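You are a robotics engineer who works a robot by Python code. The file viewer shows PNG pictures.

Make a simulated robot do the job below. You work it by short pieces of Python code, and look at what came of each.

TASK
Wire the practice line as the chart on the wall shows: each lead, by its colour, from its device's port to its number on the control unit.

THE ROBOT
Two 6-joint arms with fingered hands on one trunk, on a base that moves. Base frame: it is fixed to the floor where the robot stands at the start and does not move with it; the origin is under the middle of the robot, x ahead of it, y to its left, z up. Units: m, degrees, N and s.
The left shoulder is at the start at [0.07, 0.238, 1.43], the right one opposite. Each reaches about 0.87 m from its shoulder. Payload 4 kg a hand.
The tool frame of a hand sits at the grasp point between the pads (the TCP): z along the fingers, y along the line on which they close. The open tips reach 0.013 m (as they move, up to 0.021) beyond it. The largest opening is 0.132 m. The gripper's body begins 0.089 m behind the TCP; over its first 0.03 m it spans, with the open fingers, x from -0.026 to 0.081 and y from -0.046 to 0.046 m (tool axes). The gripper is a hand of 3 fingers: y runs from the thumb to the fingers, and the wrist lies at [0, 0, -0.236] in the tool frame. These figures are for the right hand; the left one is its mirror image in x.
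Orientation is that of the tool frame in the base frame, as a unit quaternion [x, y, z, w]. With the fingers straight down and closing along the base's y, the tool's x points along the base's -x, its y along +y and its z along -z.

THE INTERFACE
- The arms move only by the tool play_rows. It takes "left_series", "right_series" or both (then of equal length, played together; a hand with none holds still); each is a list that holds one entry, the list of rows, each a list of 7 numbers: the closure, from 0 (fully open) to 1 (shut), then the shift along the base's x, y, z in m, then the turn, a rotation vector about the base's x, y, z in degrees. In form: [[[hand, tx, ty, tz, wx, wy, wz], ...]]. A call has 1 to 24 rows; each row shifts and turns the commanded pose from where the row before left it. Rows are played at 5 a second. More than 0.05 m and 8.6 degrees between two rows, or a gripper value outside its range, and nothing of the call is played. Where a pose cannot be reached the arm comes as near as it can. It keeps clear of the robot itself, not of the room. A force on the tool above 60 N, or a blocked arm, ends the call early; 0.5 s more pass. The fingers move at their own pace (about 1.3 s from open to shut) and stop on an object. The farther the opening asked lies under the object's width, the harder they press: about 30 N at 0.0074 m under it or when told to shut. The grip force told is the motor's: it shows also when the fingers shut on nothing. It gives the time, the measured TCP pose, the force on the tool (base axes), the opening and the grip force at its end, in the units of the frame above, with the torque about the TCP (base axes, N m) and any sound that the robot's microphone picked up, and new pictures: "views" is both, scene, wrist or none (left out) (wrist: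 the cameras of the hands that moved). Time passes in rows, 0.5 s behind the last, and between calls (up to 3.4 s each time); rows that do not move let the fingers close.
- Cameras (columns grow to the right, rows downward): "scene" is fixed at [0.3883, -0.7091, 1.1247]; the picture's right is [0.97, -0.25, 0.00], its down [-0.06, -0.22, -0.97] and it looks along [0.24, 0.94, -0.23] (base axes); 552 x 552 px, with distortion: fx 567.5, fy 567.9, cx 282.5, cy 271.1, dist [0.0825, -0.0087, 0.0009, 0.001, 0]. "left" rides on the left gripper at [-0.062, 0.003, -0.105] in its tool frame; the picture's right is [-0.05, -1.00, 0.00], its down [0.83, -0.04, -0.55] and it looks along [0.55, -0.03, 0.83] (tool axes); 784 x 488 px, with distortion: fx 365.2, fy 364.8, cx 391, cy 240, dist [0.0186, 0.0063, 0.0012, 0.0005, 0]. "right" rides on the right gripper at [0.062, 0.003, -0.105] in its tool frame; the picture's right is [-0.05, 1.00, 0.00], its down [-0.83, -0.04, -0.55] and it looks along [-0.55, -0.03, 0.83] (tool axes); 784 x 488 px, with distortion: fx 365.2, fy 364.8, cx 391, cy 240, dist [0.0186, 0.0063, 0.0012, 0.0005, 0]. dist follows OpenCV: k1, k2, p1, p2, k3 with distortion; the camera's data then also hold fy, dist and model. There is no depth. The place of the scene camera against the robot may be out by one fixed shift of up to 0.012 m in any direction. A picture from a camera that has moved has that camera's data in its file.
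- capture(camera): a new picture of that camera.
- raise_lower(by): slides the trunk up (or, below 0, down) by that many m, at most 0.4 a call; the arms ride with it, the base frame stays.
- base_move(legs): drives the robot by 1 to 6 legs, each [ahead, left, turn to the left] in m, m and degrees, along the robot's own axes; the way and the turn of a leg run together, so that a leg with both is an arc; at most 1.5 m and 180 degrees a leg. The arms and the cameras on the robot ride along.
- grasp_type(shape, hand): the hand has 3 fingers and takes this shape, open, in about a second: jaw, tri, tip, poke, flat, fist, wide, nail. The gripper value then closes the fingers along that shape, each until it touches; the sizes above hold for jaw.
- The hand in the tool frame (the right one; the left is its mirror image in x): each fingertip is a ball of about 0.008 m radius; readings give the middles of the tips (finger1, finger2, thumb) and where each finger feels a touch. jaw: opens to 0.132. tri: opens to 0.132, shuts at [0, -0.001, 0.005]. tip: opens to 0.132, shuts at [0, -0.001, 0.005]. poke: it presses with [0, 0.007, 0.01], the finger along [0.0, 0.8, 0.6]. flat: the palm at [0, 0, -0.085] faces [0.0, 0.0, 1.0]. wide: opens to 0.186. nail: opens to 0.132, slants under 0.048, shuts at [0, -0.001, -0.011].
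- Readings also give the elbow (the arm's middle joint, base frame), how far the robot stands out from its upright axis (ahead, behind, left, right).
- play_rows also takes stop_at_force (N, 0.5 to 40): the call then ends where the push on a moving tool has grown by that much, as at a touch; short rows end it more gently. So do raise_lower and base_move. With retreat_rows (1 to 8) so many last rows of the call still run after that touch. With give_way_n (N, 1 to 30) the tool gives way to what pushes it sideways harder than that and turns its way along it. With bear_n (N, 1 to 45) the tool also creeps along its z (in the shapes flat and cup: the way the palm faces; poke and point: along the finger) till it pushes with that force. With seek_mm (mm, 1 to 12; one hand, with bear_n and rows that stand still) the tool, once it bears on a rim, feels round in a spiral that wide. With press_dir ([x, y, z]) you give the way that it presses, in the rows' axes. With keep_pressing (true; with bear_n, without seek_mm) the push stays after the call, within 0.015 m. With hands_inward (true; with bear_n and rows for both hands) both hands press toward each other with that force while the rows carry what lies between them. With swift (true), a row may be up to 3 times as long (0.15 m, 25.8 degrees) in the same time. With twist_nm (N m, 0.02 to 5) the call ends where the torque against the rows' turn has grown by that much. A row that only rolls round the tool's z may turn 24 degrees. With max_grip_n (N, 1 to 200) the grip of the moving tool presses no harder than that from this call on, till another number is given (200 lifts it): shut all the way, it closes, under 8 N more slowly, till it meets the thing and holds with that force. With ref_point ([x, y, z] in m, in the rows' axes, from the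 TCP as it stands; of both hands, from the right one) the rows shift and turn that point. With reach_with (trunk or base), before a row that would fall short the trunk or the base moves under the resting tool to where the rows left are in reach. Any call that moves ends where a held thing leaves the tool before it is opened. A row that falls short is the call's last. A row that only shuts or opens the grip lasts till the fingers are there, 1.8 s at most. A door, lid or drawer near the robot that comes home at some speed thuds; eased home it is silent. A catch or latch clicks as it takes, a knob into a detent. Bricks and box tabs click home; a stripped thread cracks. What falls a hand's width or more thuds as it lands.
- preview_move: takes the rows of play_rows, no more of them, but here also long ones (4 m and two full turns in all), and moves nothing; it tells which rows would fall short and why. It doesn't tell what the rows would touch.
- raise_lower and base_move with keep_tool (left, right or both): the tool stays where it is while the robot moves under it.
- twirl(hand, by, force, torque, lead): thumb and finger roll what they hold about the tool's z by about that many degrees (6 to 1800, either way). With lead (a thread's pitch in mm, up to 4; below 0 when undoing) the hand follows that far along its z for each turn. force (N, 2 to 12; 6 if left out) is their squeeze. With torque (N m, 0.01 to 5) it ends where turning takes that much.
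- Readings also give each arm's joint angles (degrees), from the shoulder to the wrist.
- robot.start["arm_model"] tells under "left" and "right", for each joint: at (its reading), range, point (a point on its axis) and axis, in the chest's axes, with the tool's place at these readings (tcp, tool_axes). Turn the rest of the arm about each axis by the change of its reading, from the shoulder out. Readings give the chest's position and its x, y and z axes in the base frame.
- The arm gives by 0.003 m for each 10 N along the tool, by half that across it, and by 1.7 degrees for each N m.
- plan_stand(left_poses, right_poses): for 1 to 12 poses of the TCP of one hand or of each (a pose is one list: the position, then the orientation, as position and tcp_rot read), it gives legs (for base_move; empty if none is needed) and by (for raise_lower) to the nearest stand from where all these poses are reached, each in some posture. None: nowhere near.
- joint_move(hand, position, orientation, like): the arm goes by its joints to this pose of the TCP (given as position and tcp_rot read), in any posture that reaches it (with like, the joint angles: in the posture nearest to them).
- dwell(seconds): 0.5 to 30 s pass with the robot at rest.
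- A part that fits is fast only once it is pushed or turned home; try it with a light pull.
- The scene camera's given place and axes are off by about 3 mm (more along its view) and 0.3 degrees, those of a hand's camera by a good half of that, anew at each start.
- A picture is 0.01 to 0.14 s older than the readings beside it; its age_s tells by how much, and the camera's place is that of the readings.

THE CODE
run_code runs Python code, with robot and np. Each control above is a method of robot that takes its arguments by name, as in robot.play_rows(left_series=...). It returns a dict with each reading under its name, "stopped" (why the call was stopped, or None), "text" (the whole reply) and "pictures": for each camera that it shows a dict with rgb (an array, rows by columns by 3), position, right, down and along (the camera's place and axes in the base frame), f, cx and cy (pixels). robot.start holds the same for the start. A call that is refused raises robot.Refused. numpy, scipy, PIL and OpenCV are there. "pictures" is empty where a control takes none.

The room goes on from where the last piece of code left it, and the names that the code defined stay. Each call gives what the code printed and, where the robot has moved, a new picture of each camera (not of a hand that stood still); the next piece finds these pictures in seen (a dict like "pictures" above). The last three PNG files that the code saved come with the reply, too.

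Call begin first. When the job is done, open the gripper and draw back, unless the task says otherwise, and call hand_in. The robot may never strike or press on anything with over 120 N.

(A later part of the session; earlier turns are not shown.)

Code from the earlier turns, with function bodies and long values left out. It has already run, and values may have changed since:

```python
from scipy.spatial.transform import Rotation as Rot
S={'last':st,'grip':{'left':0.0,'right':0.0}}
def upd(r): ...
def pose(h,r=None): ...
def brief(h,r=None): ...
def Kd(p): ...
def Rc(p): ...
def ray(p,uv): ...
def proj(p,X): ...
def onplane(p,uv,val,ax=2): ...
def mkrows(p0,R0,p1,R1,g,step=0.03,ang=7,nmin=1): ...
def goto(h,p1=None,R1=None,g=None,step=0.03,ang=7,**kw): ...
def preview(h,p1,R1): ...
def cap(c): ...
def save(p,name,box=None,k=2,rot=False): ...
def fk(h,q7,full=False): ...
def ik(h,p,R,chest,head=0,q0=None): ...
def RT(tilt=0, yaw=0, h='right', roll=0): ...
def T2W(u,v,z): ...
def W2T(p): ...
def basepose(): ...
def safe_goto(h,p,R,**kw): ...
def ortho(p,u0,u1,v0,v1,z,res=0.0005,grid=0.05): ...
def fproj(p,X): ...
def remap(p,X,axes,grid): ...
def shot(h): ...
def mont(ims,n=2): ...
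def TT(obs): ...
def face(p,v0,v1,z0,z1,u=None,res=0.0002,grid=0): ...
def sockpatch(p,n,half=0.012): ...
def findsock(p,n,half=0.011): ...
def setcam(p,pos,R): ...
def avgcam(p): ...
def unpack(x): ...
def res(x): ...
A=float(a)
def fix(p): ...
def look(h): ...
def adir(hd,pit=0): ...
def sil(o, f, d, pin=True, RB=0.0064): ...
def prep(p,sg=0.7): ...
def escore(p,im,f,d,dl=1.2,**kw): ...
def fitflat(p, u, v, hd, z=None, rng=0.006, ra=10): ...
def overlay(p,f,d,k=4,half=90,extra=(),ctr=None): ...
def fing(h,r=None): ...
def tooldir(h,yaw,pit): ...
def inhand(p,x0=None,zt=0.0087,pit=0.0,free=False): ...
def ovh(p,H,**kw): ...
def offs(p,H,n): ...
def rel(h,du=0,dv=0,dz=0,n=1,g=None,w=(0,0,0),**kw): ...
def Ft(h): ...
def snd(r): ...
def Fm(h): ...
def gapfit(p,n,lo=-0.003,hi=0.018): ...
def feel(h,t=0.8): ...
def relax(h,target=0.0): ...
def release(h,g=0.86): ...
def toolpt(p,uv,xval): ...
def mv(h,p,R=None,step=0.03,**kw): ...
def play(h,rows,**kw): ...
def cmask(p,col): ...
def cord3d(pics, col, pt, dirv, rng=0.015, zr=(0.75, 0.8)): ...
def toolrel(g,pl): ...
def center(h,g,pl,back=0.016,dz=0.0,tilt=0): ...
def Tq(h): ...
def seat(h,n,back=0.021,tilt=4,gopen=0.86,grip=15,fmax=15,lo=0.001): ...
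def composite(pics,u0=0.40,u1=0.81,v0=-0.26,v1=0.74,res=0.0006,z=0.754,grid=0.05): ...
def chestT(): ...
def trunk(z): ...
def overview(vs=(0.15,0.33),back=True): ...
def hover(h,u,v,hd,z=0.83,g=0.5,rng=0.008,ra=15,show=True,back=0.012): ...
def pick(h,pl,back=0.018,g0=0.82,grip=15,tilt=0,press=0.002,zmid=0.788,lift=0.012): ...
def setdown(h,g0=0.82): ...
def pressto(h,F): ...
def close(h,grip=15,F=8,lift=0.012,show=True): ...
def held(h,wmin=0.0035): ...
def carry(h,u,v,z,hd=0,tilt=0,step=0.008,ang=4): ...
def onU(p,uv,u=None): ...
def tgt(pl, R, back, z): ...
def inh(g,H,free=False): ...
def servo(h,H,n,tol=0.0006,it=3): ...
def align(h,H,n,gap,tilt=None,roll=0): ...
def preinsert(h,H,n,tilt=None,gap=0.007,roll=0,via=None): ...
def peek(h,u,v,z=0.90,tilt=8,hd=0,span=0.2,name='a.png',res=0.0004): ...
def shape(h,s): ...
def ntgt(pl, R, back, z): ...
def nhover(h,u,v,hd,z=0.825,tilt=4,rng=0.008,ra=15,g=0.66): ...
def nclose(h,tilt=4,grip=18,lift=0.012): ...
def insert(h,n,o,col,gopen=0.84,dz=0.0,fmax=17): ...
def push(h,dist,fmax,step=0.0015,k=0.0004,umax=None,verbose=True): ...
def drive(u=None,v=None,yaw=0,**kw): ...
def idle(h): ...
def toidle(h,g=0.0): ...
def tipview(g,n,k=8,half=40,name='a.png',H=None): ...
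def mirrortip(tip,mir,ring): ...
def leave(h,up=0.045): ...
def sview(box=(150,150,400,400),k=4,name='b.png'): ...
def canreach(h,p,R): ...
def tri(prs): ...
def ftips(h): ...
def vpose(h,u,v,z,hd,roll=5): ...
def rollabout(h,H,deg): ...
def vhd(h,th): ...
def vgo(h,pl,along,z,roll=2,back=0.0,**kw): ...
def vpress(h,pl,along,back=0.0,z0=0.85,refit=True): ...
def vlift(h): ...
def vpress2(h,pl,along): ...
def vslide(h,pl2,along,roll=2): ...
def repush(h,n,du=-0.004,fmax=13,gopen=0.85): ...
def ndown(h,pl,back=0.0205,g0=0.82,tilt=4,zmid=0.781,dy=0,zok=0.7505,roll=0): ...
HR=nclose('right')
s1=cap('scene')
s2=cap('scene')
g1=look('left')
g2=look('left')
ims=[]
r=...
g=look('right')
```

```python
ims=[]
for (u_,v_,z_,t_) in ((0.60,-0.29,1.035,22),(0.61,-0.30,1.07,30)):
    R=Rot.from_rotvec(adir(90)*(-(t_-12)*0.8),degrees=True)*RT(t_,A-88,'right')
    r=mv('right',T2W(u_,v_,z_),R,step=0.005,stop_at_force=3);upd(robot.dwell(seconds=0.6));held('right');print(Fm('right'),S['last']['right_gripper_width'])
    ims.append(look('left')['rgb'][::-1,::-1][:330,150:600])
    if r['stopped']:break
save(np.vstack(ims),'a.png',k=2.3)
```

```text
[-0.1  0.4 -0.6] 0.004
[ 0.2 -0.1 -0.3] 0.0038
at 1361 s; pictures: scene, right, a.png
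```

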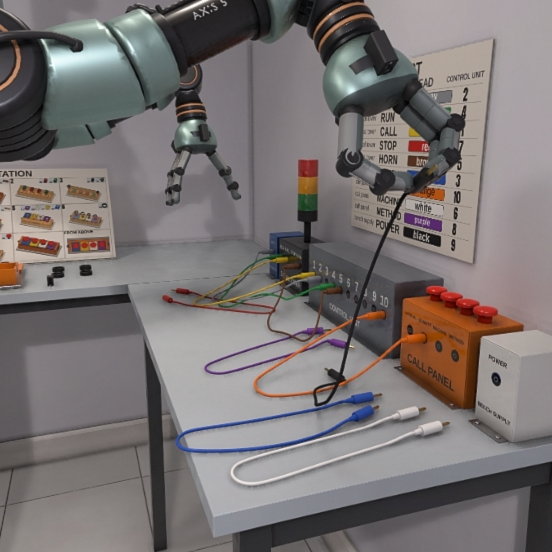

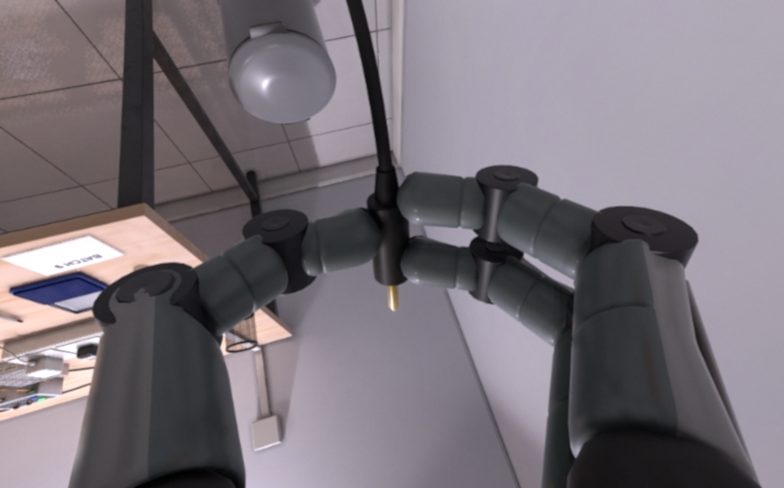

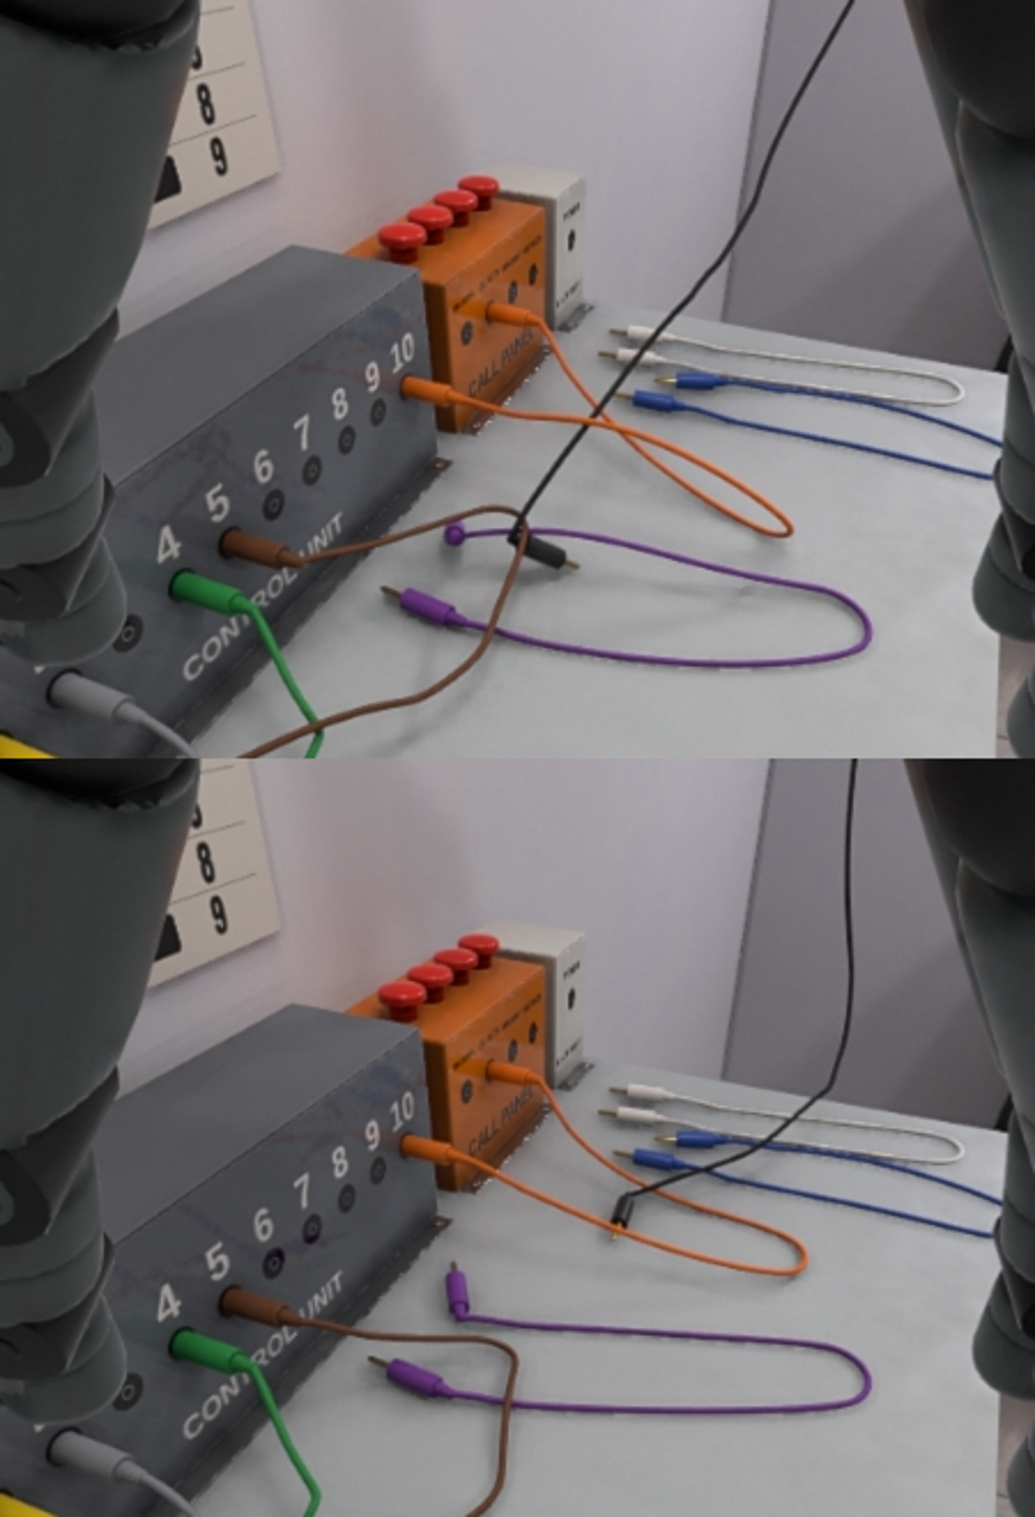

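```python
toidle('left')
mv('right',T2W(0.61,-0.15,1.10),RT(32,A-30,'right'),step=0.008,ang=4);held('right')
trunk(1.48)
carry('right',0.64,-0.12,1.22,hd=0,tilt=42)
drive(u=0.07,v=0.33,stop_at_force=15);held('right');print(W2T(pose('right')[0]))
c_=W2T(pose('right')[0])
carry('right',0.65,c_[1],1.35,hd=0,tilt=58,step=0.006);upd(robot.dwell(seconds=1.5))
sview((130,100,450,450),k=3,name='a.png')
```

```text
carry [-0.2  0.8  0.4] 0.0038;base [0.0698 0.3253] 0.2 None
[0.6136 0.0368 1.221 ]
  carry [0.6 0.1 0.2] 0.0038;
at 1385 s; pictures: scene, right, left, a.png
```

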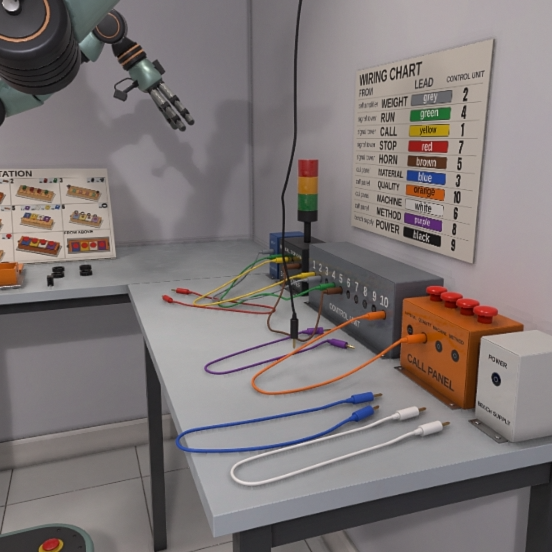

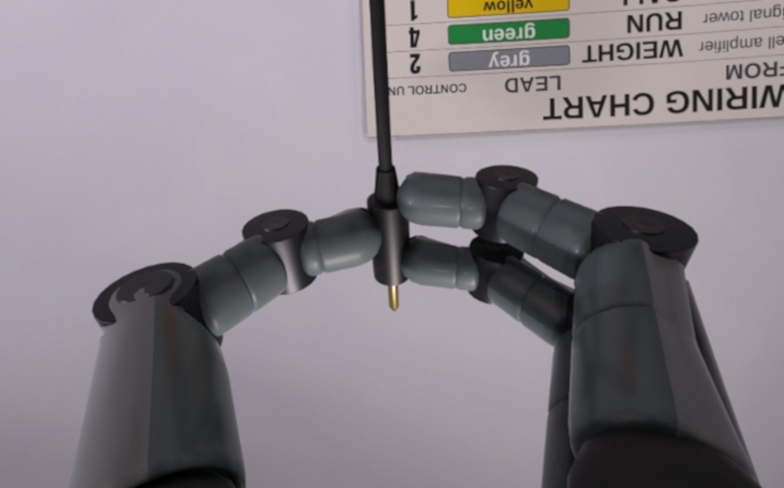

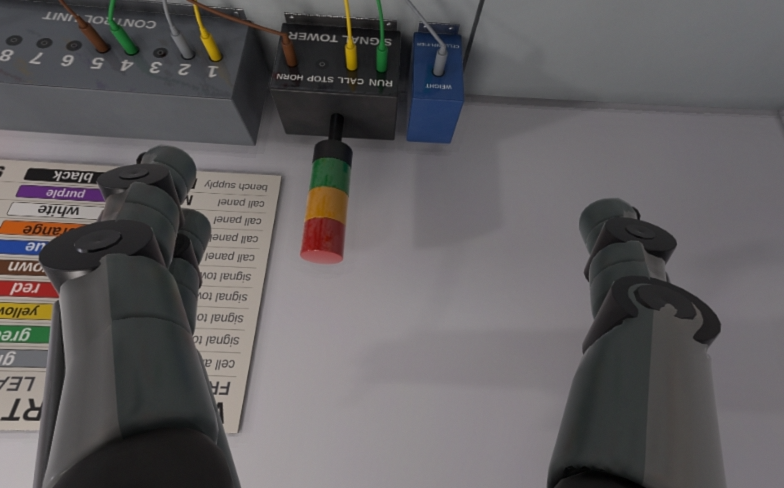

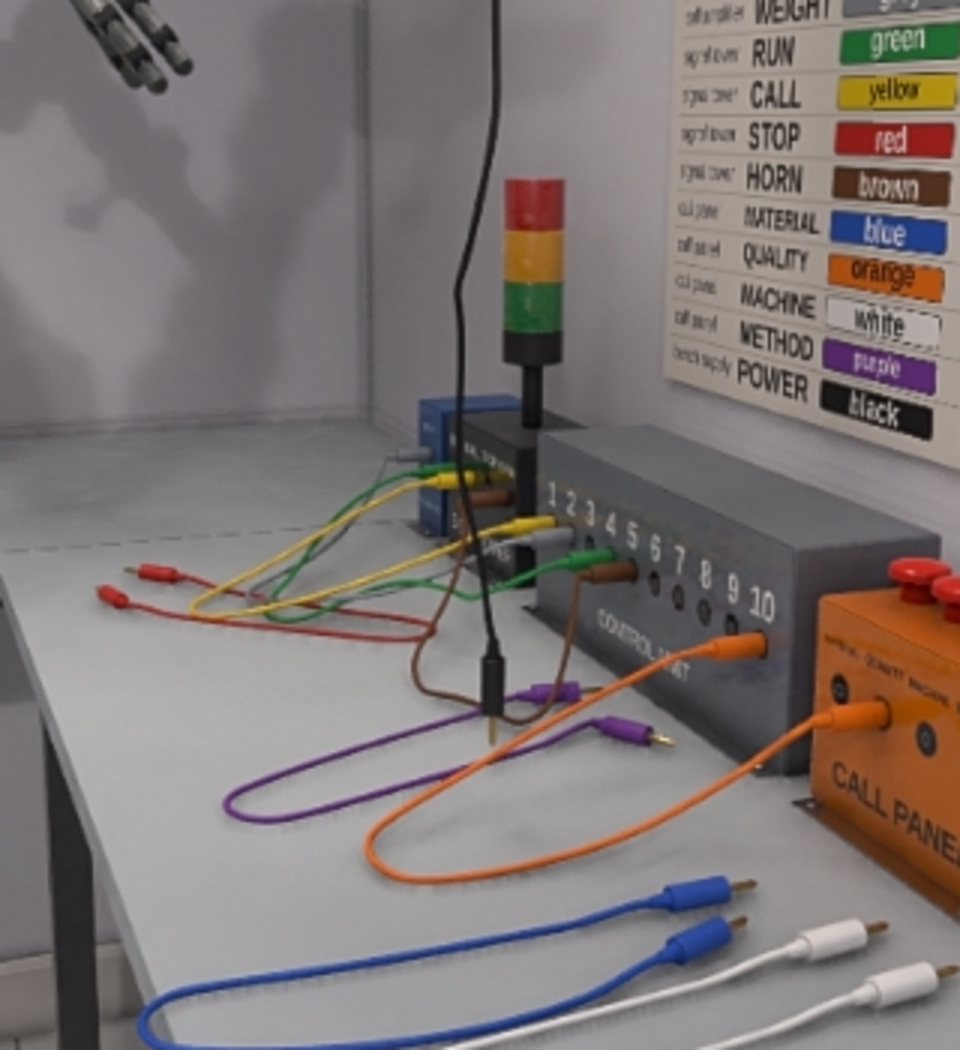

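```python
s=cap('scene');print('purple bight',W2T(onplane(s,np.array([206.,368.]),0.752)))
drive(u=-0.10,v=0.31,yaw=0,stop_at_force=15)
drive(u=-0.10,v=0.31,yaw=17,stop_at_force=15)
upd(robot.dwell(seconds=3.0));held('right');print(W2T(pose('right')[0]))
sview((130,200,400,420),k=4,name='a.png')
```

```text
purple bight [0.496  0.1263 0.752 ]
base [-0.0958  0.3122] 0.1 None
base [-0.0996  0.3069] 17.0 None
[0.5379 0.202  1.3495]
at 1398 s; pictures: scene, right, left, a.png
```

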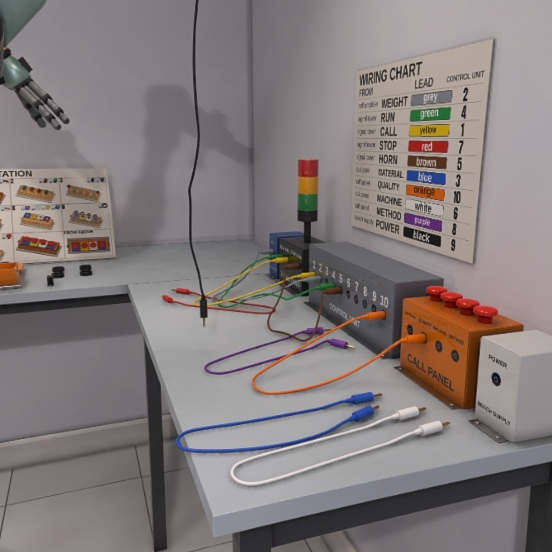

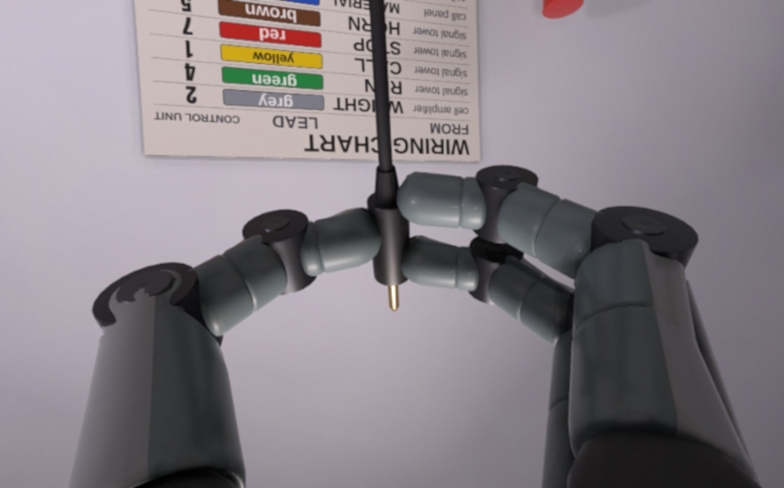

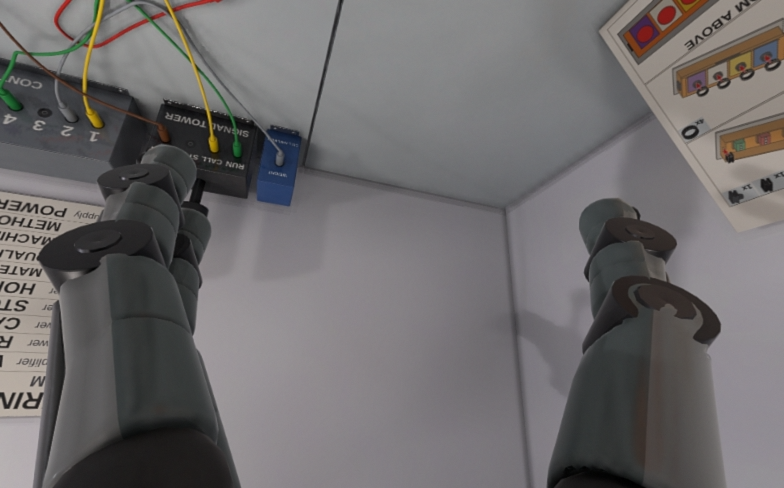

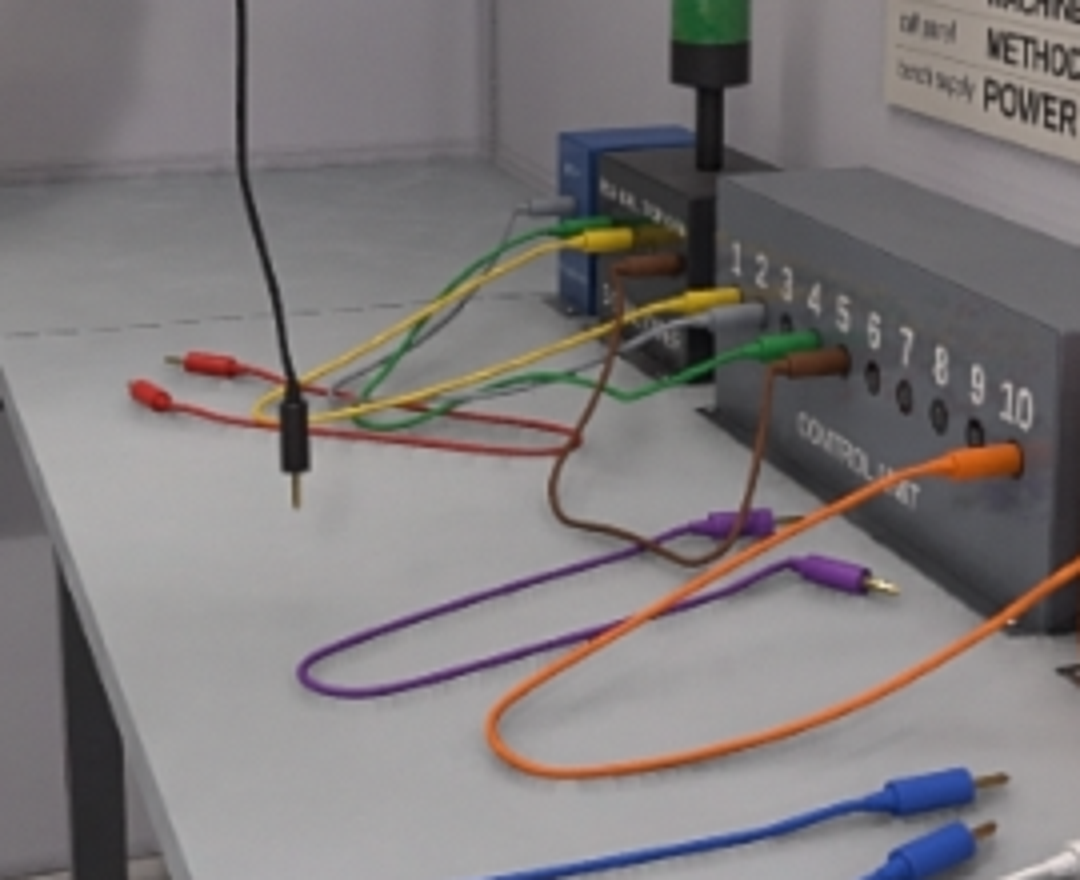

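```python
carry('right',0.538,0.205,1.29,hd=0,tilt=52,step=0.005)
carry('right',0.535,0.245,1.255,hd=-22,tilt=48,step=0.006);s1=cap('scene')
drive(u=-0.09,v=0.41,yaw=17,keep_tool='right');held('right')
carry('right',0.52,0.31,1.17,hd=-35,tilt=42,step=0.008);s2=cap('scene')
save(np.hstack([s1['rgb'][60:420,130:330],s2['rgb'][60:420,130:330]]),'a.png',k=3)
```

```text
carry [-0.  -0.1 -0.2] 0.0038;Traceback (most recent call last):
  File "code154", line 2, in <module>
    carry('right',0.535,0.245,1.255,hd=-22,tilt=48,step=0.006);s1=cap('scene')
    ~~~~~^^^^^^^^^^^^^^^^^^^^^^^^^^^^^^^^^^^^^^^^^^^^^^^^^^^^^
  File "code66", line 6, in carry
    mv(h,T2W(u,v,z),RT(tilt,A+hd,h),step=step,ang=ang,stop_at_force=3) if False else mv(h,T2W(u,v,z),RT(tilt,A+hd,h),step=step,ang=ang)
                                                                                     ~~^^^^^^^^^^^^^^^^^^^^^^^^^^^^^^^^^^^^^^^^^^^^^^^^
  File "code35", line 6, in mv
    if not t.startswith('every row'): raise RuntimeError(t[:500])
                                      ^^^^^^^^^^^^^^^^^^^^^^^^^^^
RuntimeError: right hand would fall short: row 1, 2 (row 1: the arm would meet the robot's body; short by 0.015 m and 7.0 degrees; no clear posture reaches the last pose from here; it does with the base 0.0 m ahead and 0.1 to the left; it does with the tool turned by [20.0, 16.0, 16.0] degrees about the base axes; with reach_with the robot looks for a place from which the rows are in reach)
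right fingertips at the last pose, as now bent (base frame): [[0.497, 0.311, 1.254], [0.513, 0.307, 1.271], [0.498, 0.28
at 1401 s; pictures: scene, right
```

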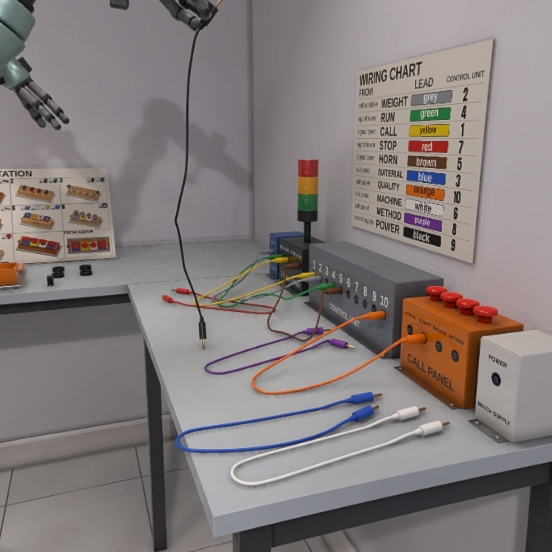

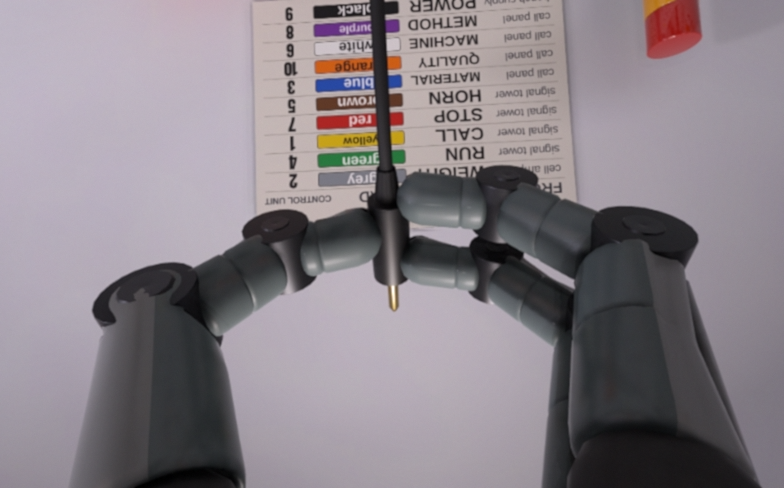

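```python
drive(u=-0.08,v=0.40,yaw=17,keep_tool='right');held('right')
drive(u=-0.08,v=0.40,yaw=29,keep_tool='right');held('right')
carry('right',0.535,0.245,1.255,hd=-20,tilt=46,step=0.006);s1=cap('scene')
carry('right',0.525,0.31,1.17,hd=-35,tilt=38,step=0.008);s2=cap('scene')
save(np.hstack([s1['rgb'][60:420,130:330],s2['rgb'][60:420,130:330]]),'a.png',k=3)
```

```text
base [-0.0813  0.3984] 17.5 None
base [-0.0828  0.4003] 21.5 None
  carry [-0.1  0.7 -1.1] 0.0038;Traceback (most recent call last):
  File "code155", line 4, in <module>
    carry('right',0.525,0.31,1.17,hd=-35,tilt=38,step=0.008);s2=cap('scene')
    ~~~~~^^^^^^^^^^^^^^^^^^^^^^^^^^^^^^^^^^^^^^^^^^^^^^^^^^^
  File "code66", line 6, in carry
    mv(h,T2W(u,v,z),RT(tilt,A+hd,h),step=step,ang=ang,stop_at_force=3) if False else mv(h,T2W(u,v,z),RT(tilt,A+hd,h),step=step,ang=ang)
                                                                                     ~~^^^^^^^^^^^^^^^^^^^^^^^^^^^^^^^^^^^^^^^^^^^^^^^^
  File "code35", line 6, in mv
    if not t.startswith('every row'): raise RuntimeError(t[:500])
                                      ^^^^^^^^^^^^^^^^^^^^^^^^^^^
RuntimeError: right hand would fall short: row 3 (row 3: the arm would meet the robot's body; short by 0.035 m and 6.0 degrees; no clear posture reaches the last pose from here; it does with the base 0.071 m ahead and 0.071 to the left; it does with the tool turned by [-2.0, 13.0, -7.0] degrees about the base axes; with reach_with the robot looks for a place from which the rows are in reach)
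right fingertips at the last pose, as now bent (base frame): [[0.482, 0.377, 1.173], [0.498, 0.366, 1.187], [0.479, 0.3
at 1408 s; pictures: scene, right, left
```

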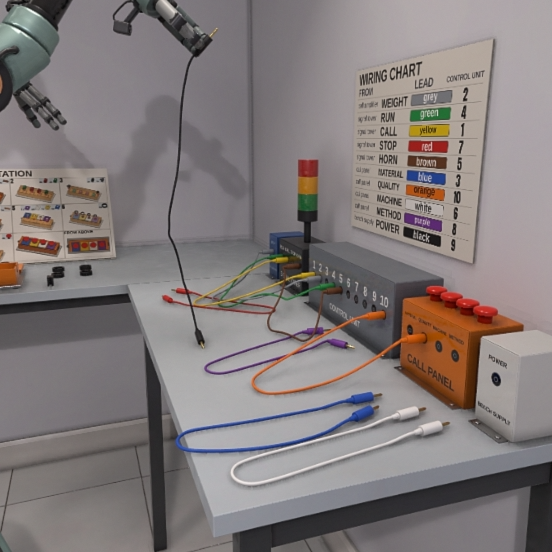

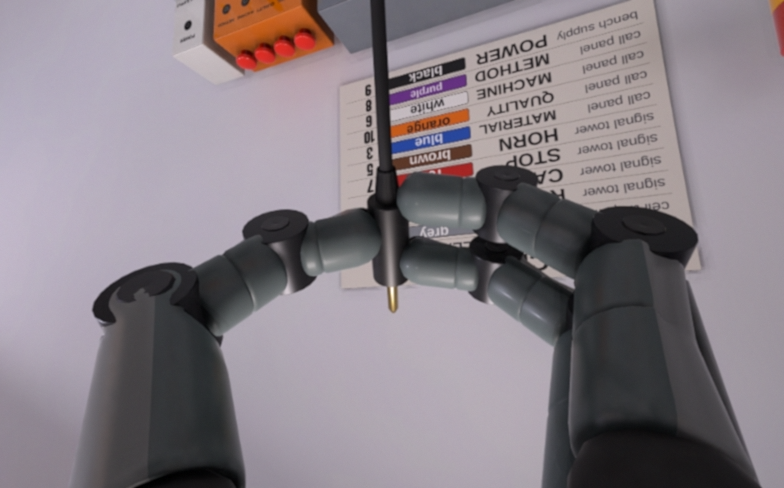

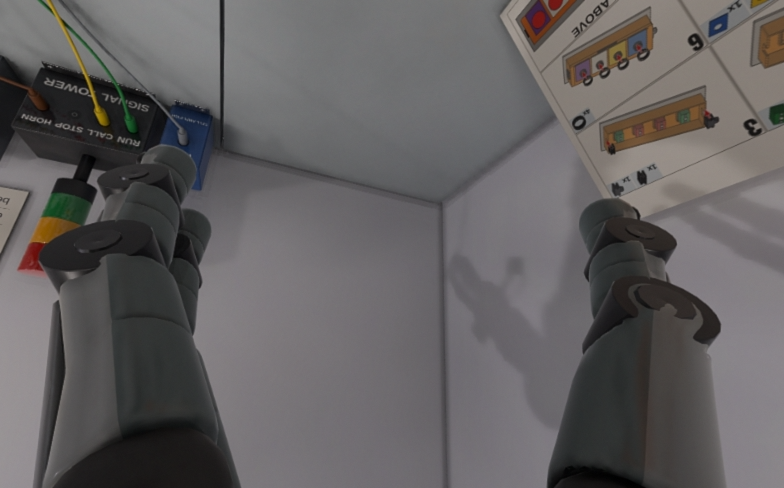

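```python
r=upd(robot.raise_lower(by=-0.05,stop_at_force=10));print(r['stopped'])
r=upd(robot.base_move(legs=[[0,0,7]],stop_at_force=10));print(r['text'][:300]);print(basepose(),W2T(pose('right')[0]));held('right')
r=upd(robot.raise_lower(by=-0.08,stop_at_force=10));print(r['stopped'],chestT(),W2T(pose('right')[0]))
sview((130,60,400,420),k=3,name='a.png')
for a in ((0.50,0.30,1.03,25,-50),(0.49,0.28,0.95,15,-65),(0.47,0.25,0.85,5,-85),(0.455,0.2,0.77,4,-90)):
    print(a,canreach('right',T2W(*a[:3]),RT(a[3],A+a[4],'right')))
```

```text
None
time: 1414.0
left_position: [0.1211, 0.8901, 1.0949]
left_tcp_rot: [0.912, 0.279, 0.289, -0.085]
left_ft_force: [0.1, 0.0, -0.4]
left_torque: [0.0, 0.01, 0.01]
left_gripper_width: 0.1319
left_gripper_force: 0.0
left_shape: nail
left_fingertips: [[-0.0121, 0.0738, 0.0053], [0.0121, 0.074, 0.0045], [0
(array([-0.0818,  0.3997]), 33.8) [0.5487 0.3248 1.2054]
None [-0.0803  0.402   1.3538] [0.5487 0.3238 1.1267]
(0.5, 0.3, 1.03, 25, -50) (False, 'right hand would fall short: row 3, 4 (row 3: joint 5 at its end (1 is at the shoulder); short by 0.024 m and 9.0 degrees; the last pose is in reach with the tr')
(0.49, 0.28, 0.95, 15, -65) (False, 'right hand would fall short: row 3, 4, 5 (row 3: joint 5 at its end (1 is at the shoulder); short by 0.018 m and 6.0 degrees; the last pose is in reach with the')
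(0.47, 0.25, 0.85, 5, -85) (True, 'every row is in reach\nright fingertips at the last pose, as now bent (base frame): [[0.451, 0.309, 0.859], [0.454, 0.285, 0.861], [0.431, 0.293, 0.861]]')
(0.455, 0.2, 0.77, 4, -90) (True, 'every row is in reach\nright fingertips at the last pose, as now bent (base frame): [[0.443, 0.257, 0.779], [0.444, 0.233, 0.78], [0.422, 0.243, 0.781]]')
at 1423 s; pictures: scene, right, left, a.png
```

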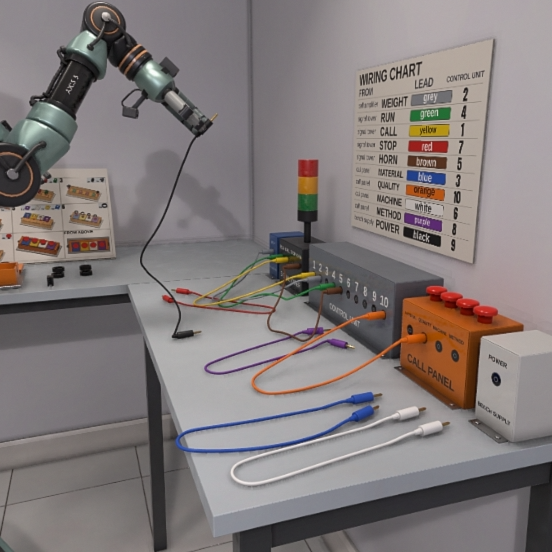

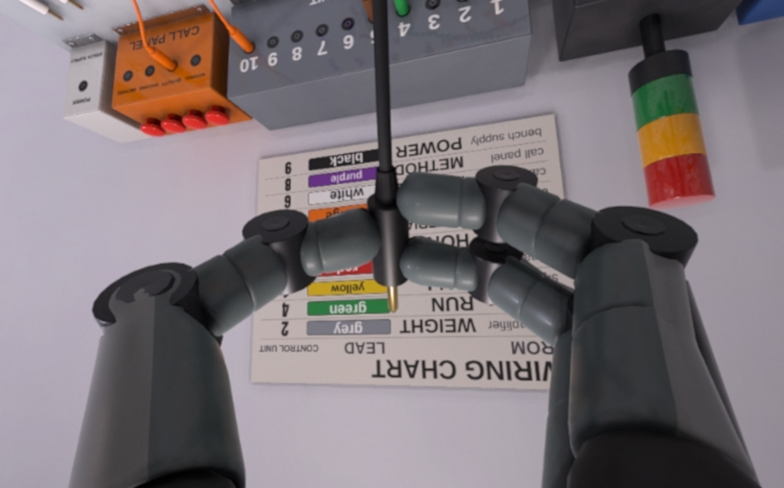

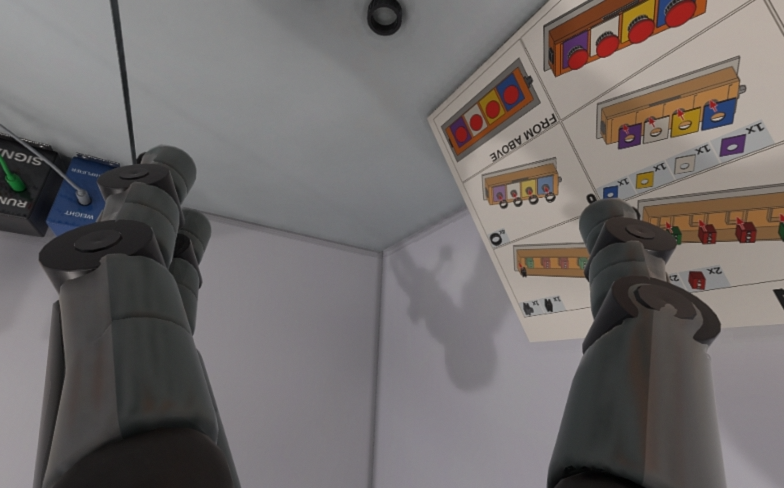

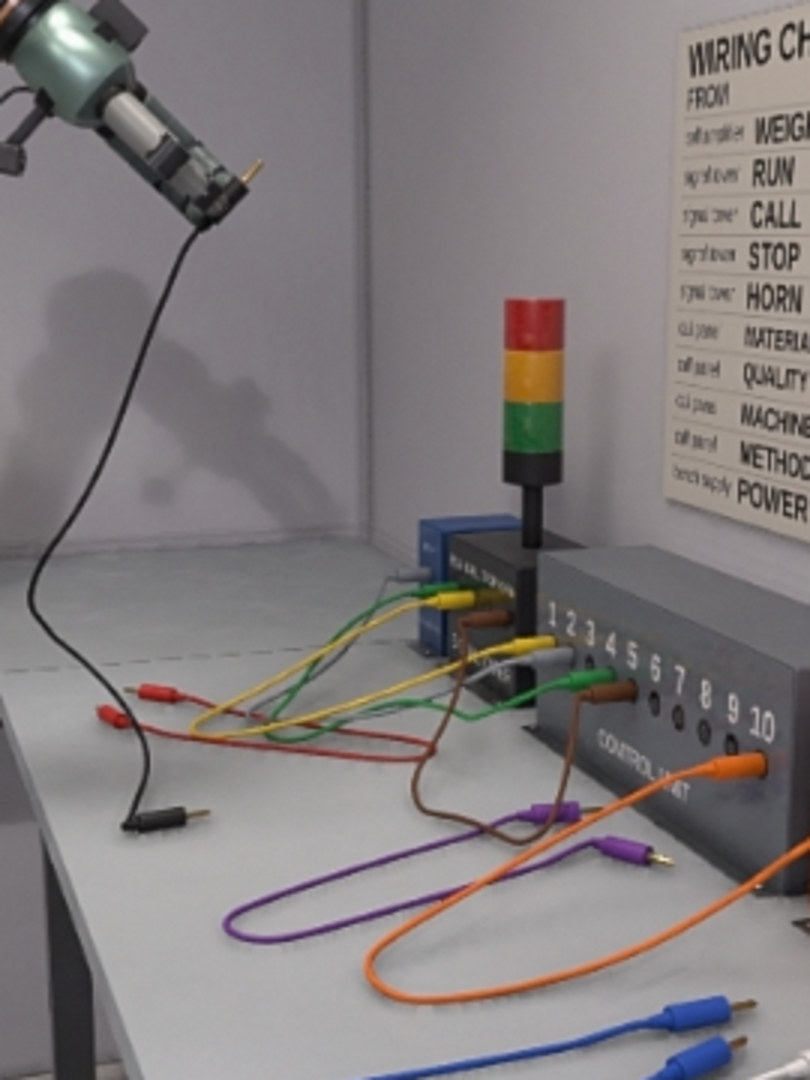

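```python
def RTb(tilt,hd,h):
    b=basepose()[1]
    return Rot.from_rotvec(np.array([np.sin(np.radians(b)),-np.cos(np.radians(b)),0])*tilt,degrees=True)*RT(0,A+hd,h)
for (u_,v_,z_,t_,hd_) in ((0.56,0.32,1.07,42,-60),(0.56,0.33,0.98,28,-90),(0.555,0.335,0.88,12,-95)):
    mv('right',T2W(u_,v_,z_),RTb(t_,hd_,'right'),step=0.008,ang=4);held('right')
sview((100,160,370,420),k=4,name='a.png')
```

```text
at 1440 s; pictures: scene, right, a.png
```

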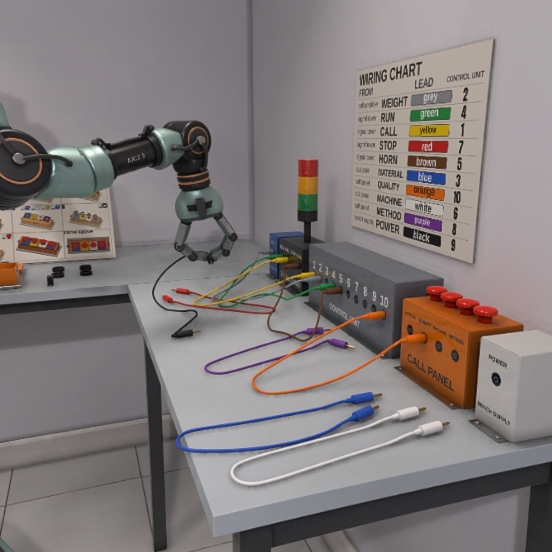

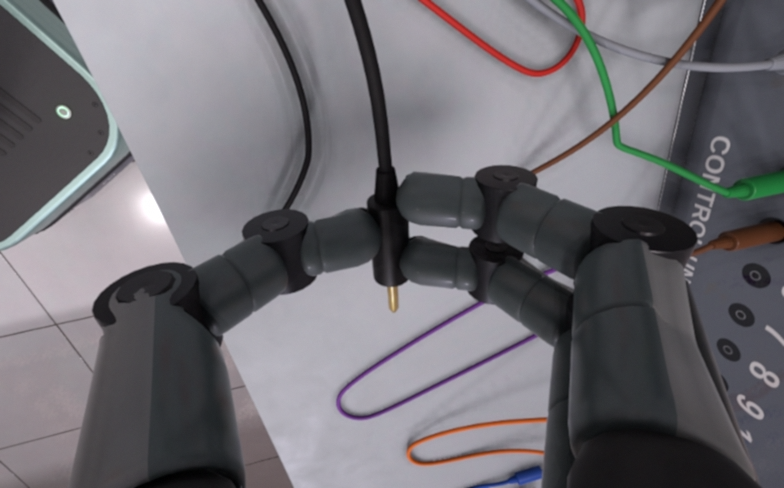

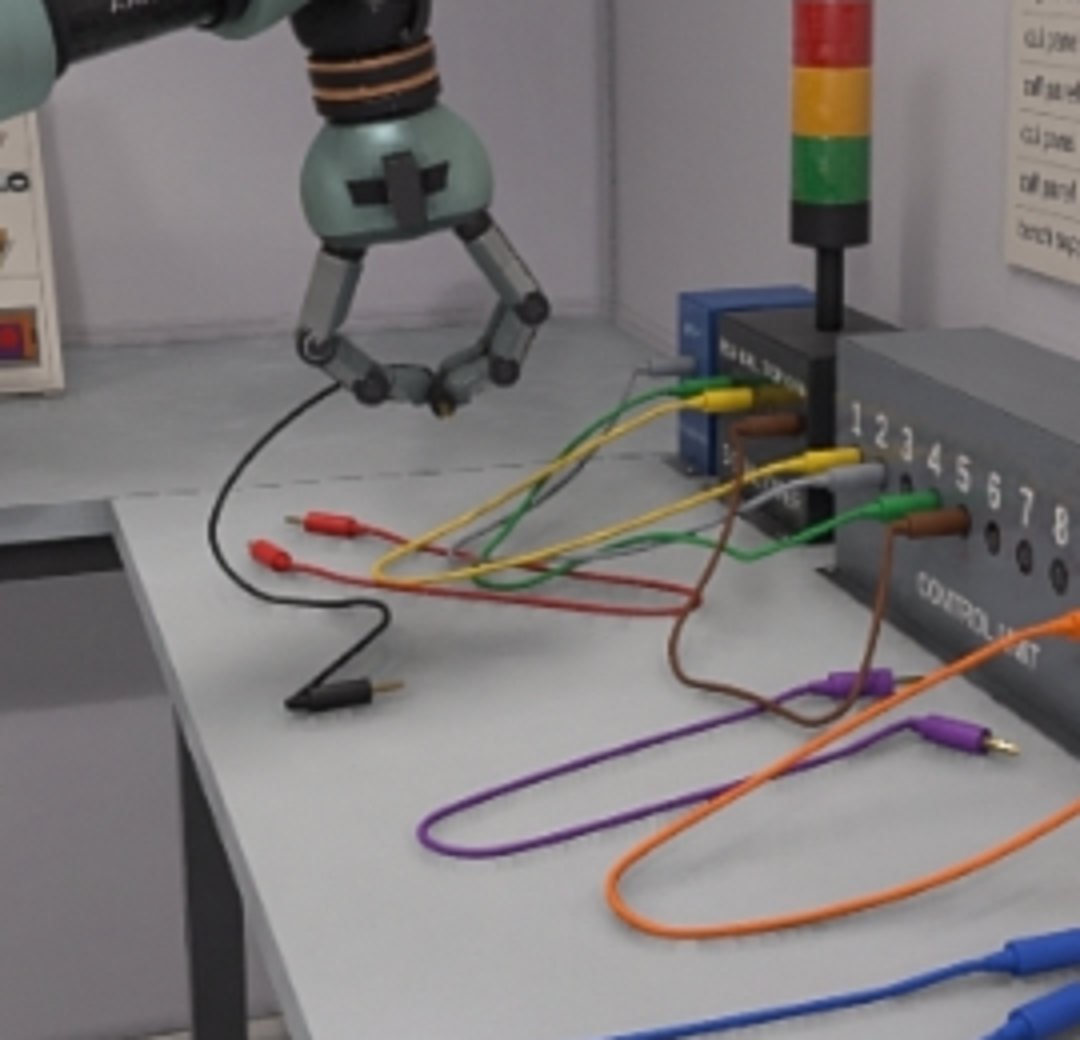

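```python
carry('right',0.548,0.26,0.80,hd=-90,tilt=4,step=0.008)
carry('right',0.548,0.245,0.765,hd=-90,tilt=4,step=0.006)
setdown('right');print(W2T(pose('right')[0]),Fm('right'))
rel('right',dz=0.015,n=4);rel('right',dz=0.07,n=4)
toidle('right');drive(u=0.0,v=0.33,yaw=0)
OV=overview((0.32,0.12));save(composite(OV),'b.png',k=1)
```

```text
carry [ 0.   0.1 -0.6] 0.004;  carry [ 1.2 -0.3 -0.2] 0.004;touch stop stopped in row 8 (
[0.5481 0.2437 0.7501] [-0.   0.2  0.2]
base [-0.0022  0.3323] 0.5 None
base [0.0824 0.3166] 0.3 None
base [0.0813 0.1193] 0.5 None
at 1473 s; pictures: scene, right, left, b.png
```

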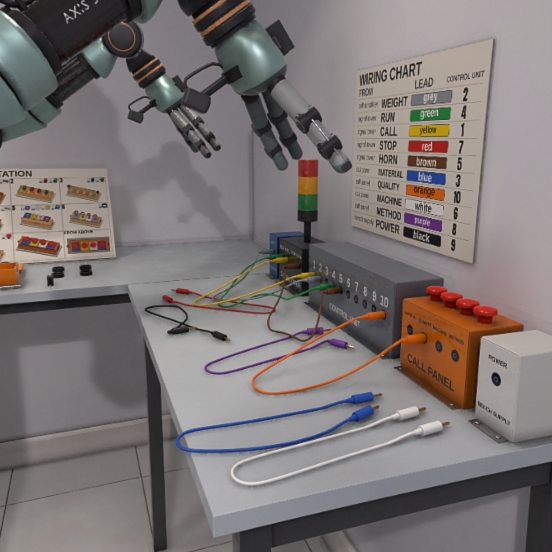

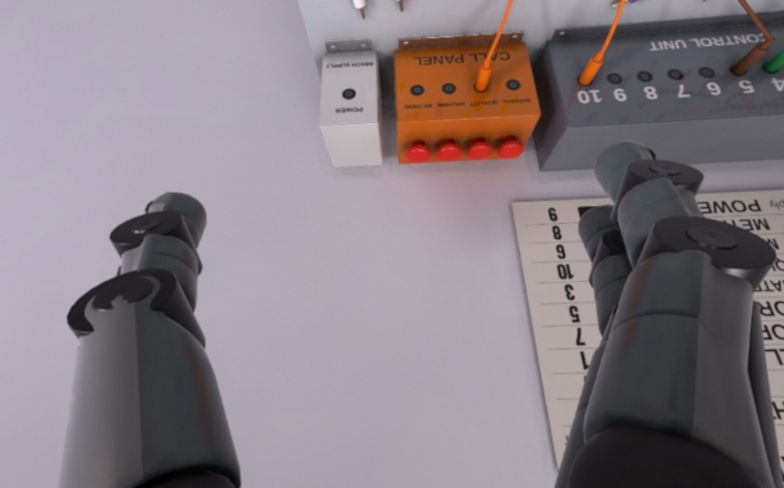

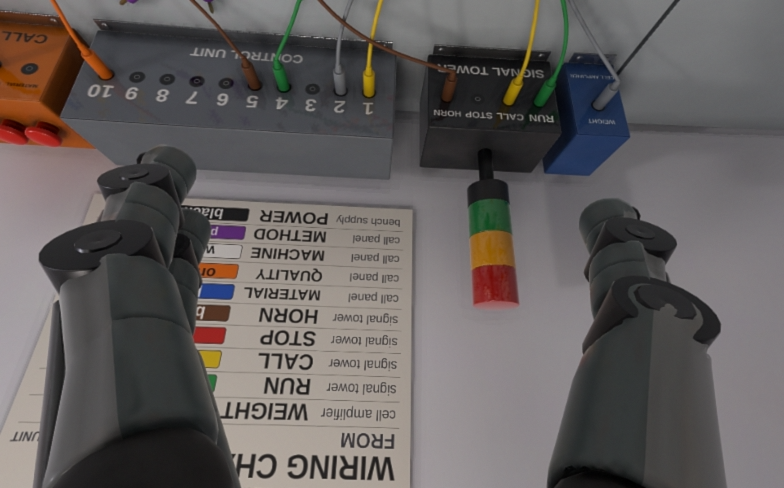

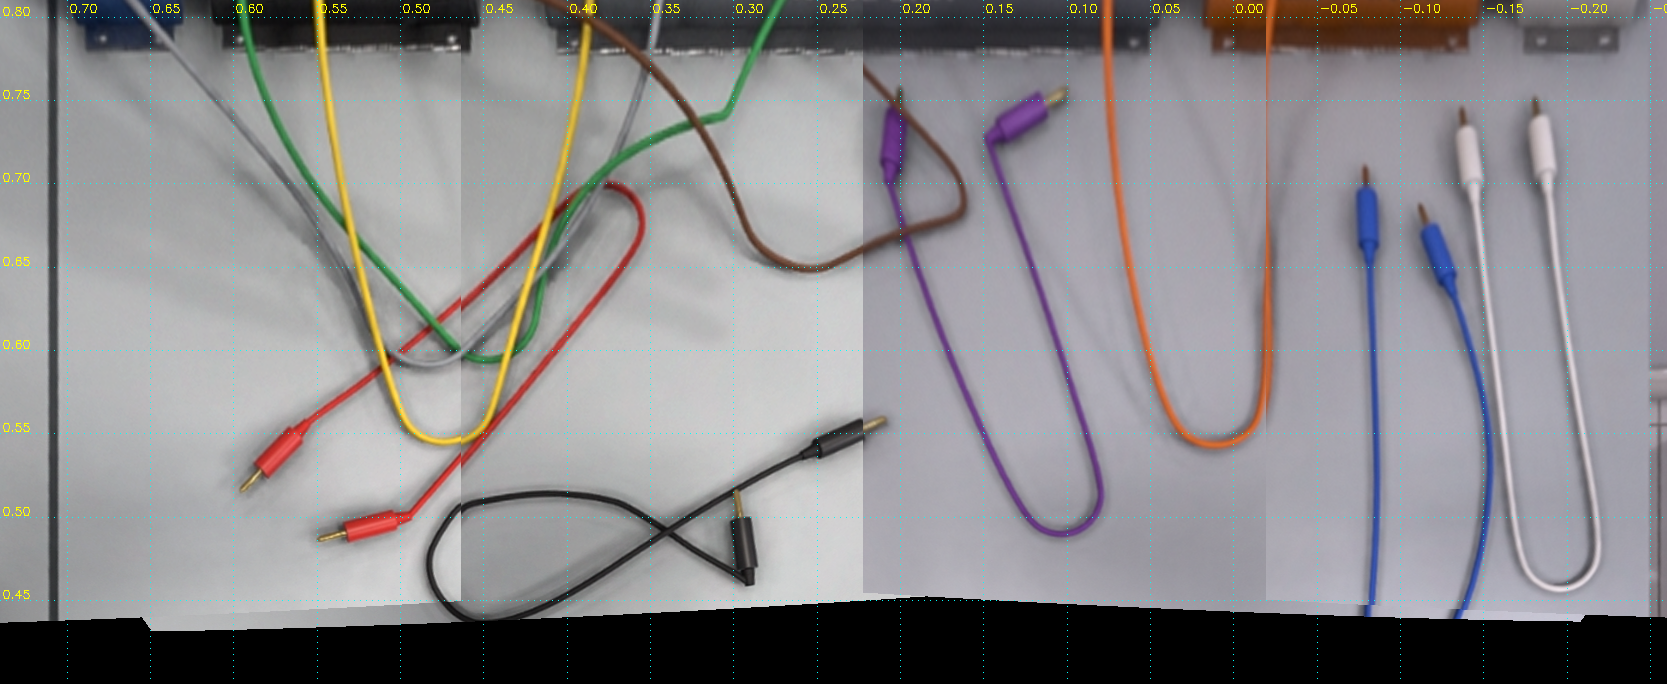

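```python
drive(u=0.07,v=0.02);trunk(1.34)
shape('left','jaw');play('left',[[0.2,0,0,0,0,0,0]]*4)
P=(0.695,0.255,0)
vgo('left',P,0,0.87,roll=-6)
r=vgo('left',P,0,0.80,roll=5,step=0.008,stop_at_force=2);upd(robot.dwell(seconds=0.5));g=look('left');save(g,'a.png',k=1.3,rot=True)
print([canreach('left',*vpose('left',u_,v_,0.7605,90,roll=6))[0] for u_,v_ in ((0.69,0.255),(0.62,0.30),(0.56,0.345))])
```

```text
base [0.0708 0.0219] 0.3 None
[True, True, True]
at 1486 s; pictures: scene, right, left, a.png
```

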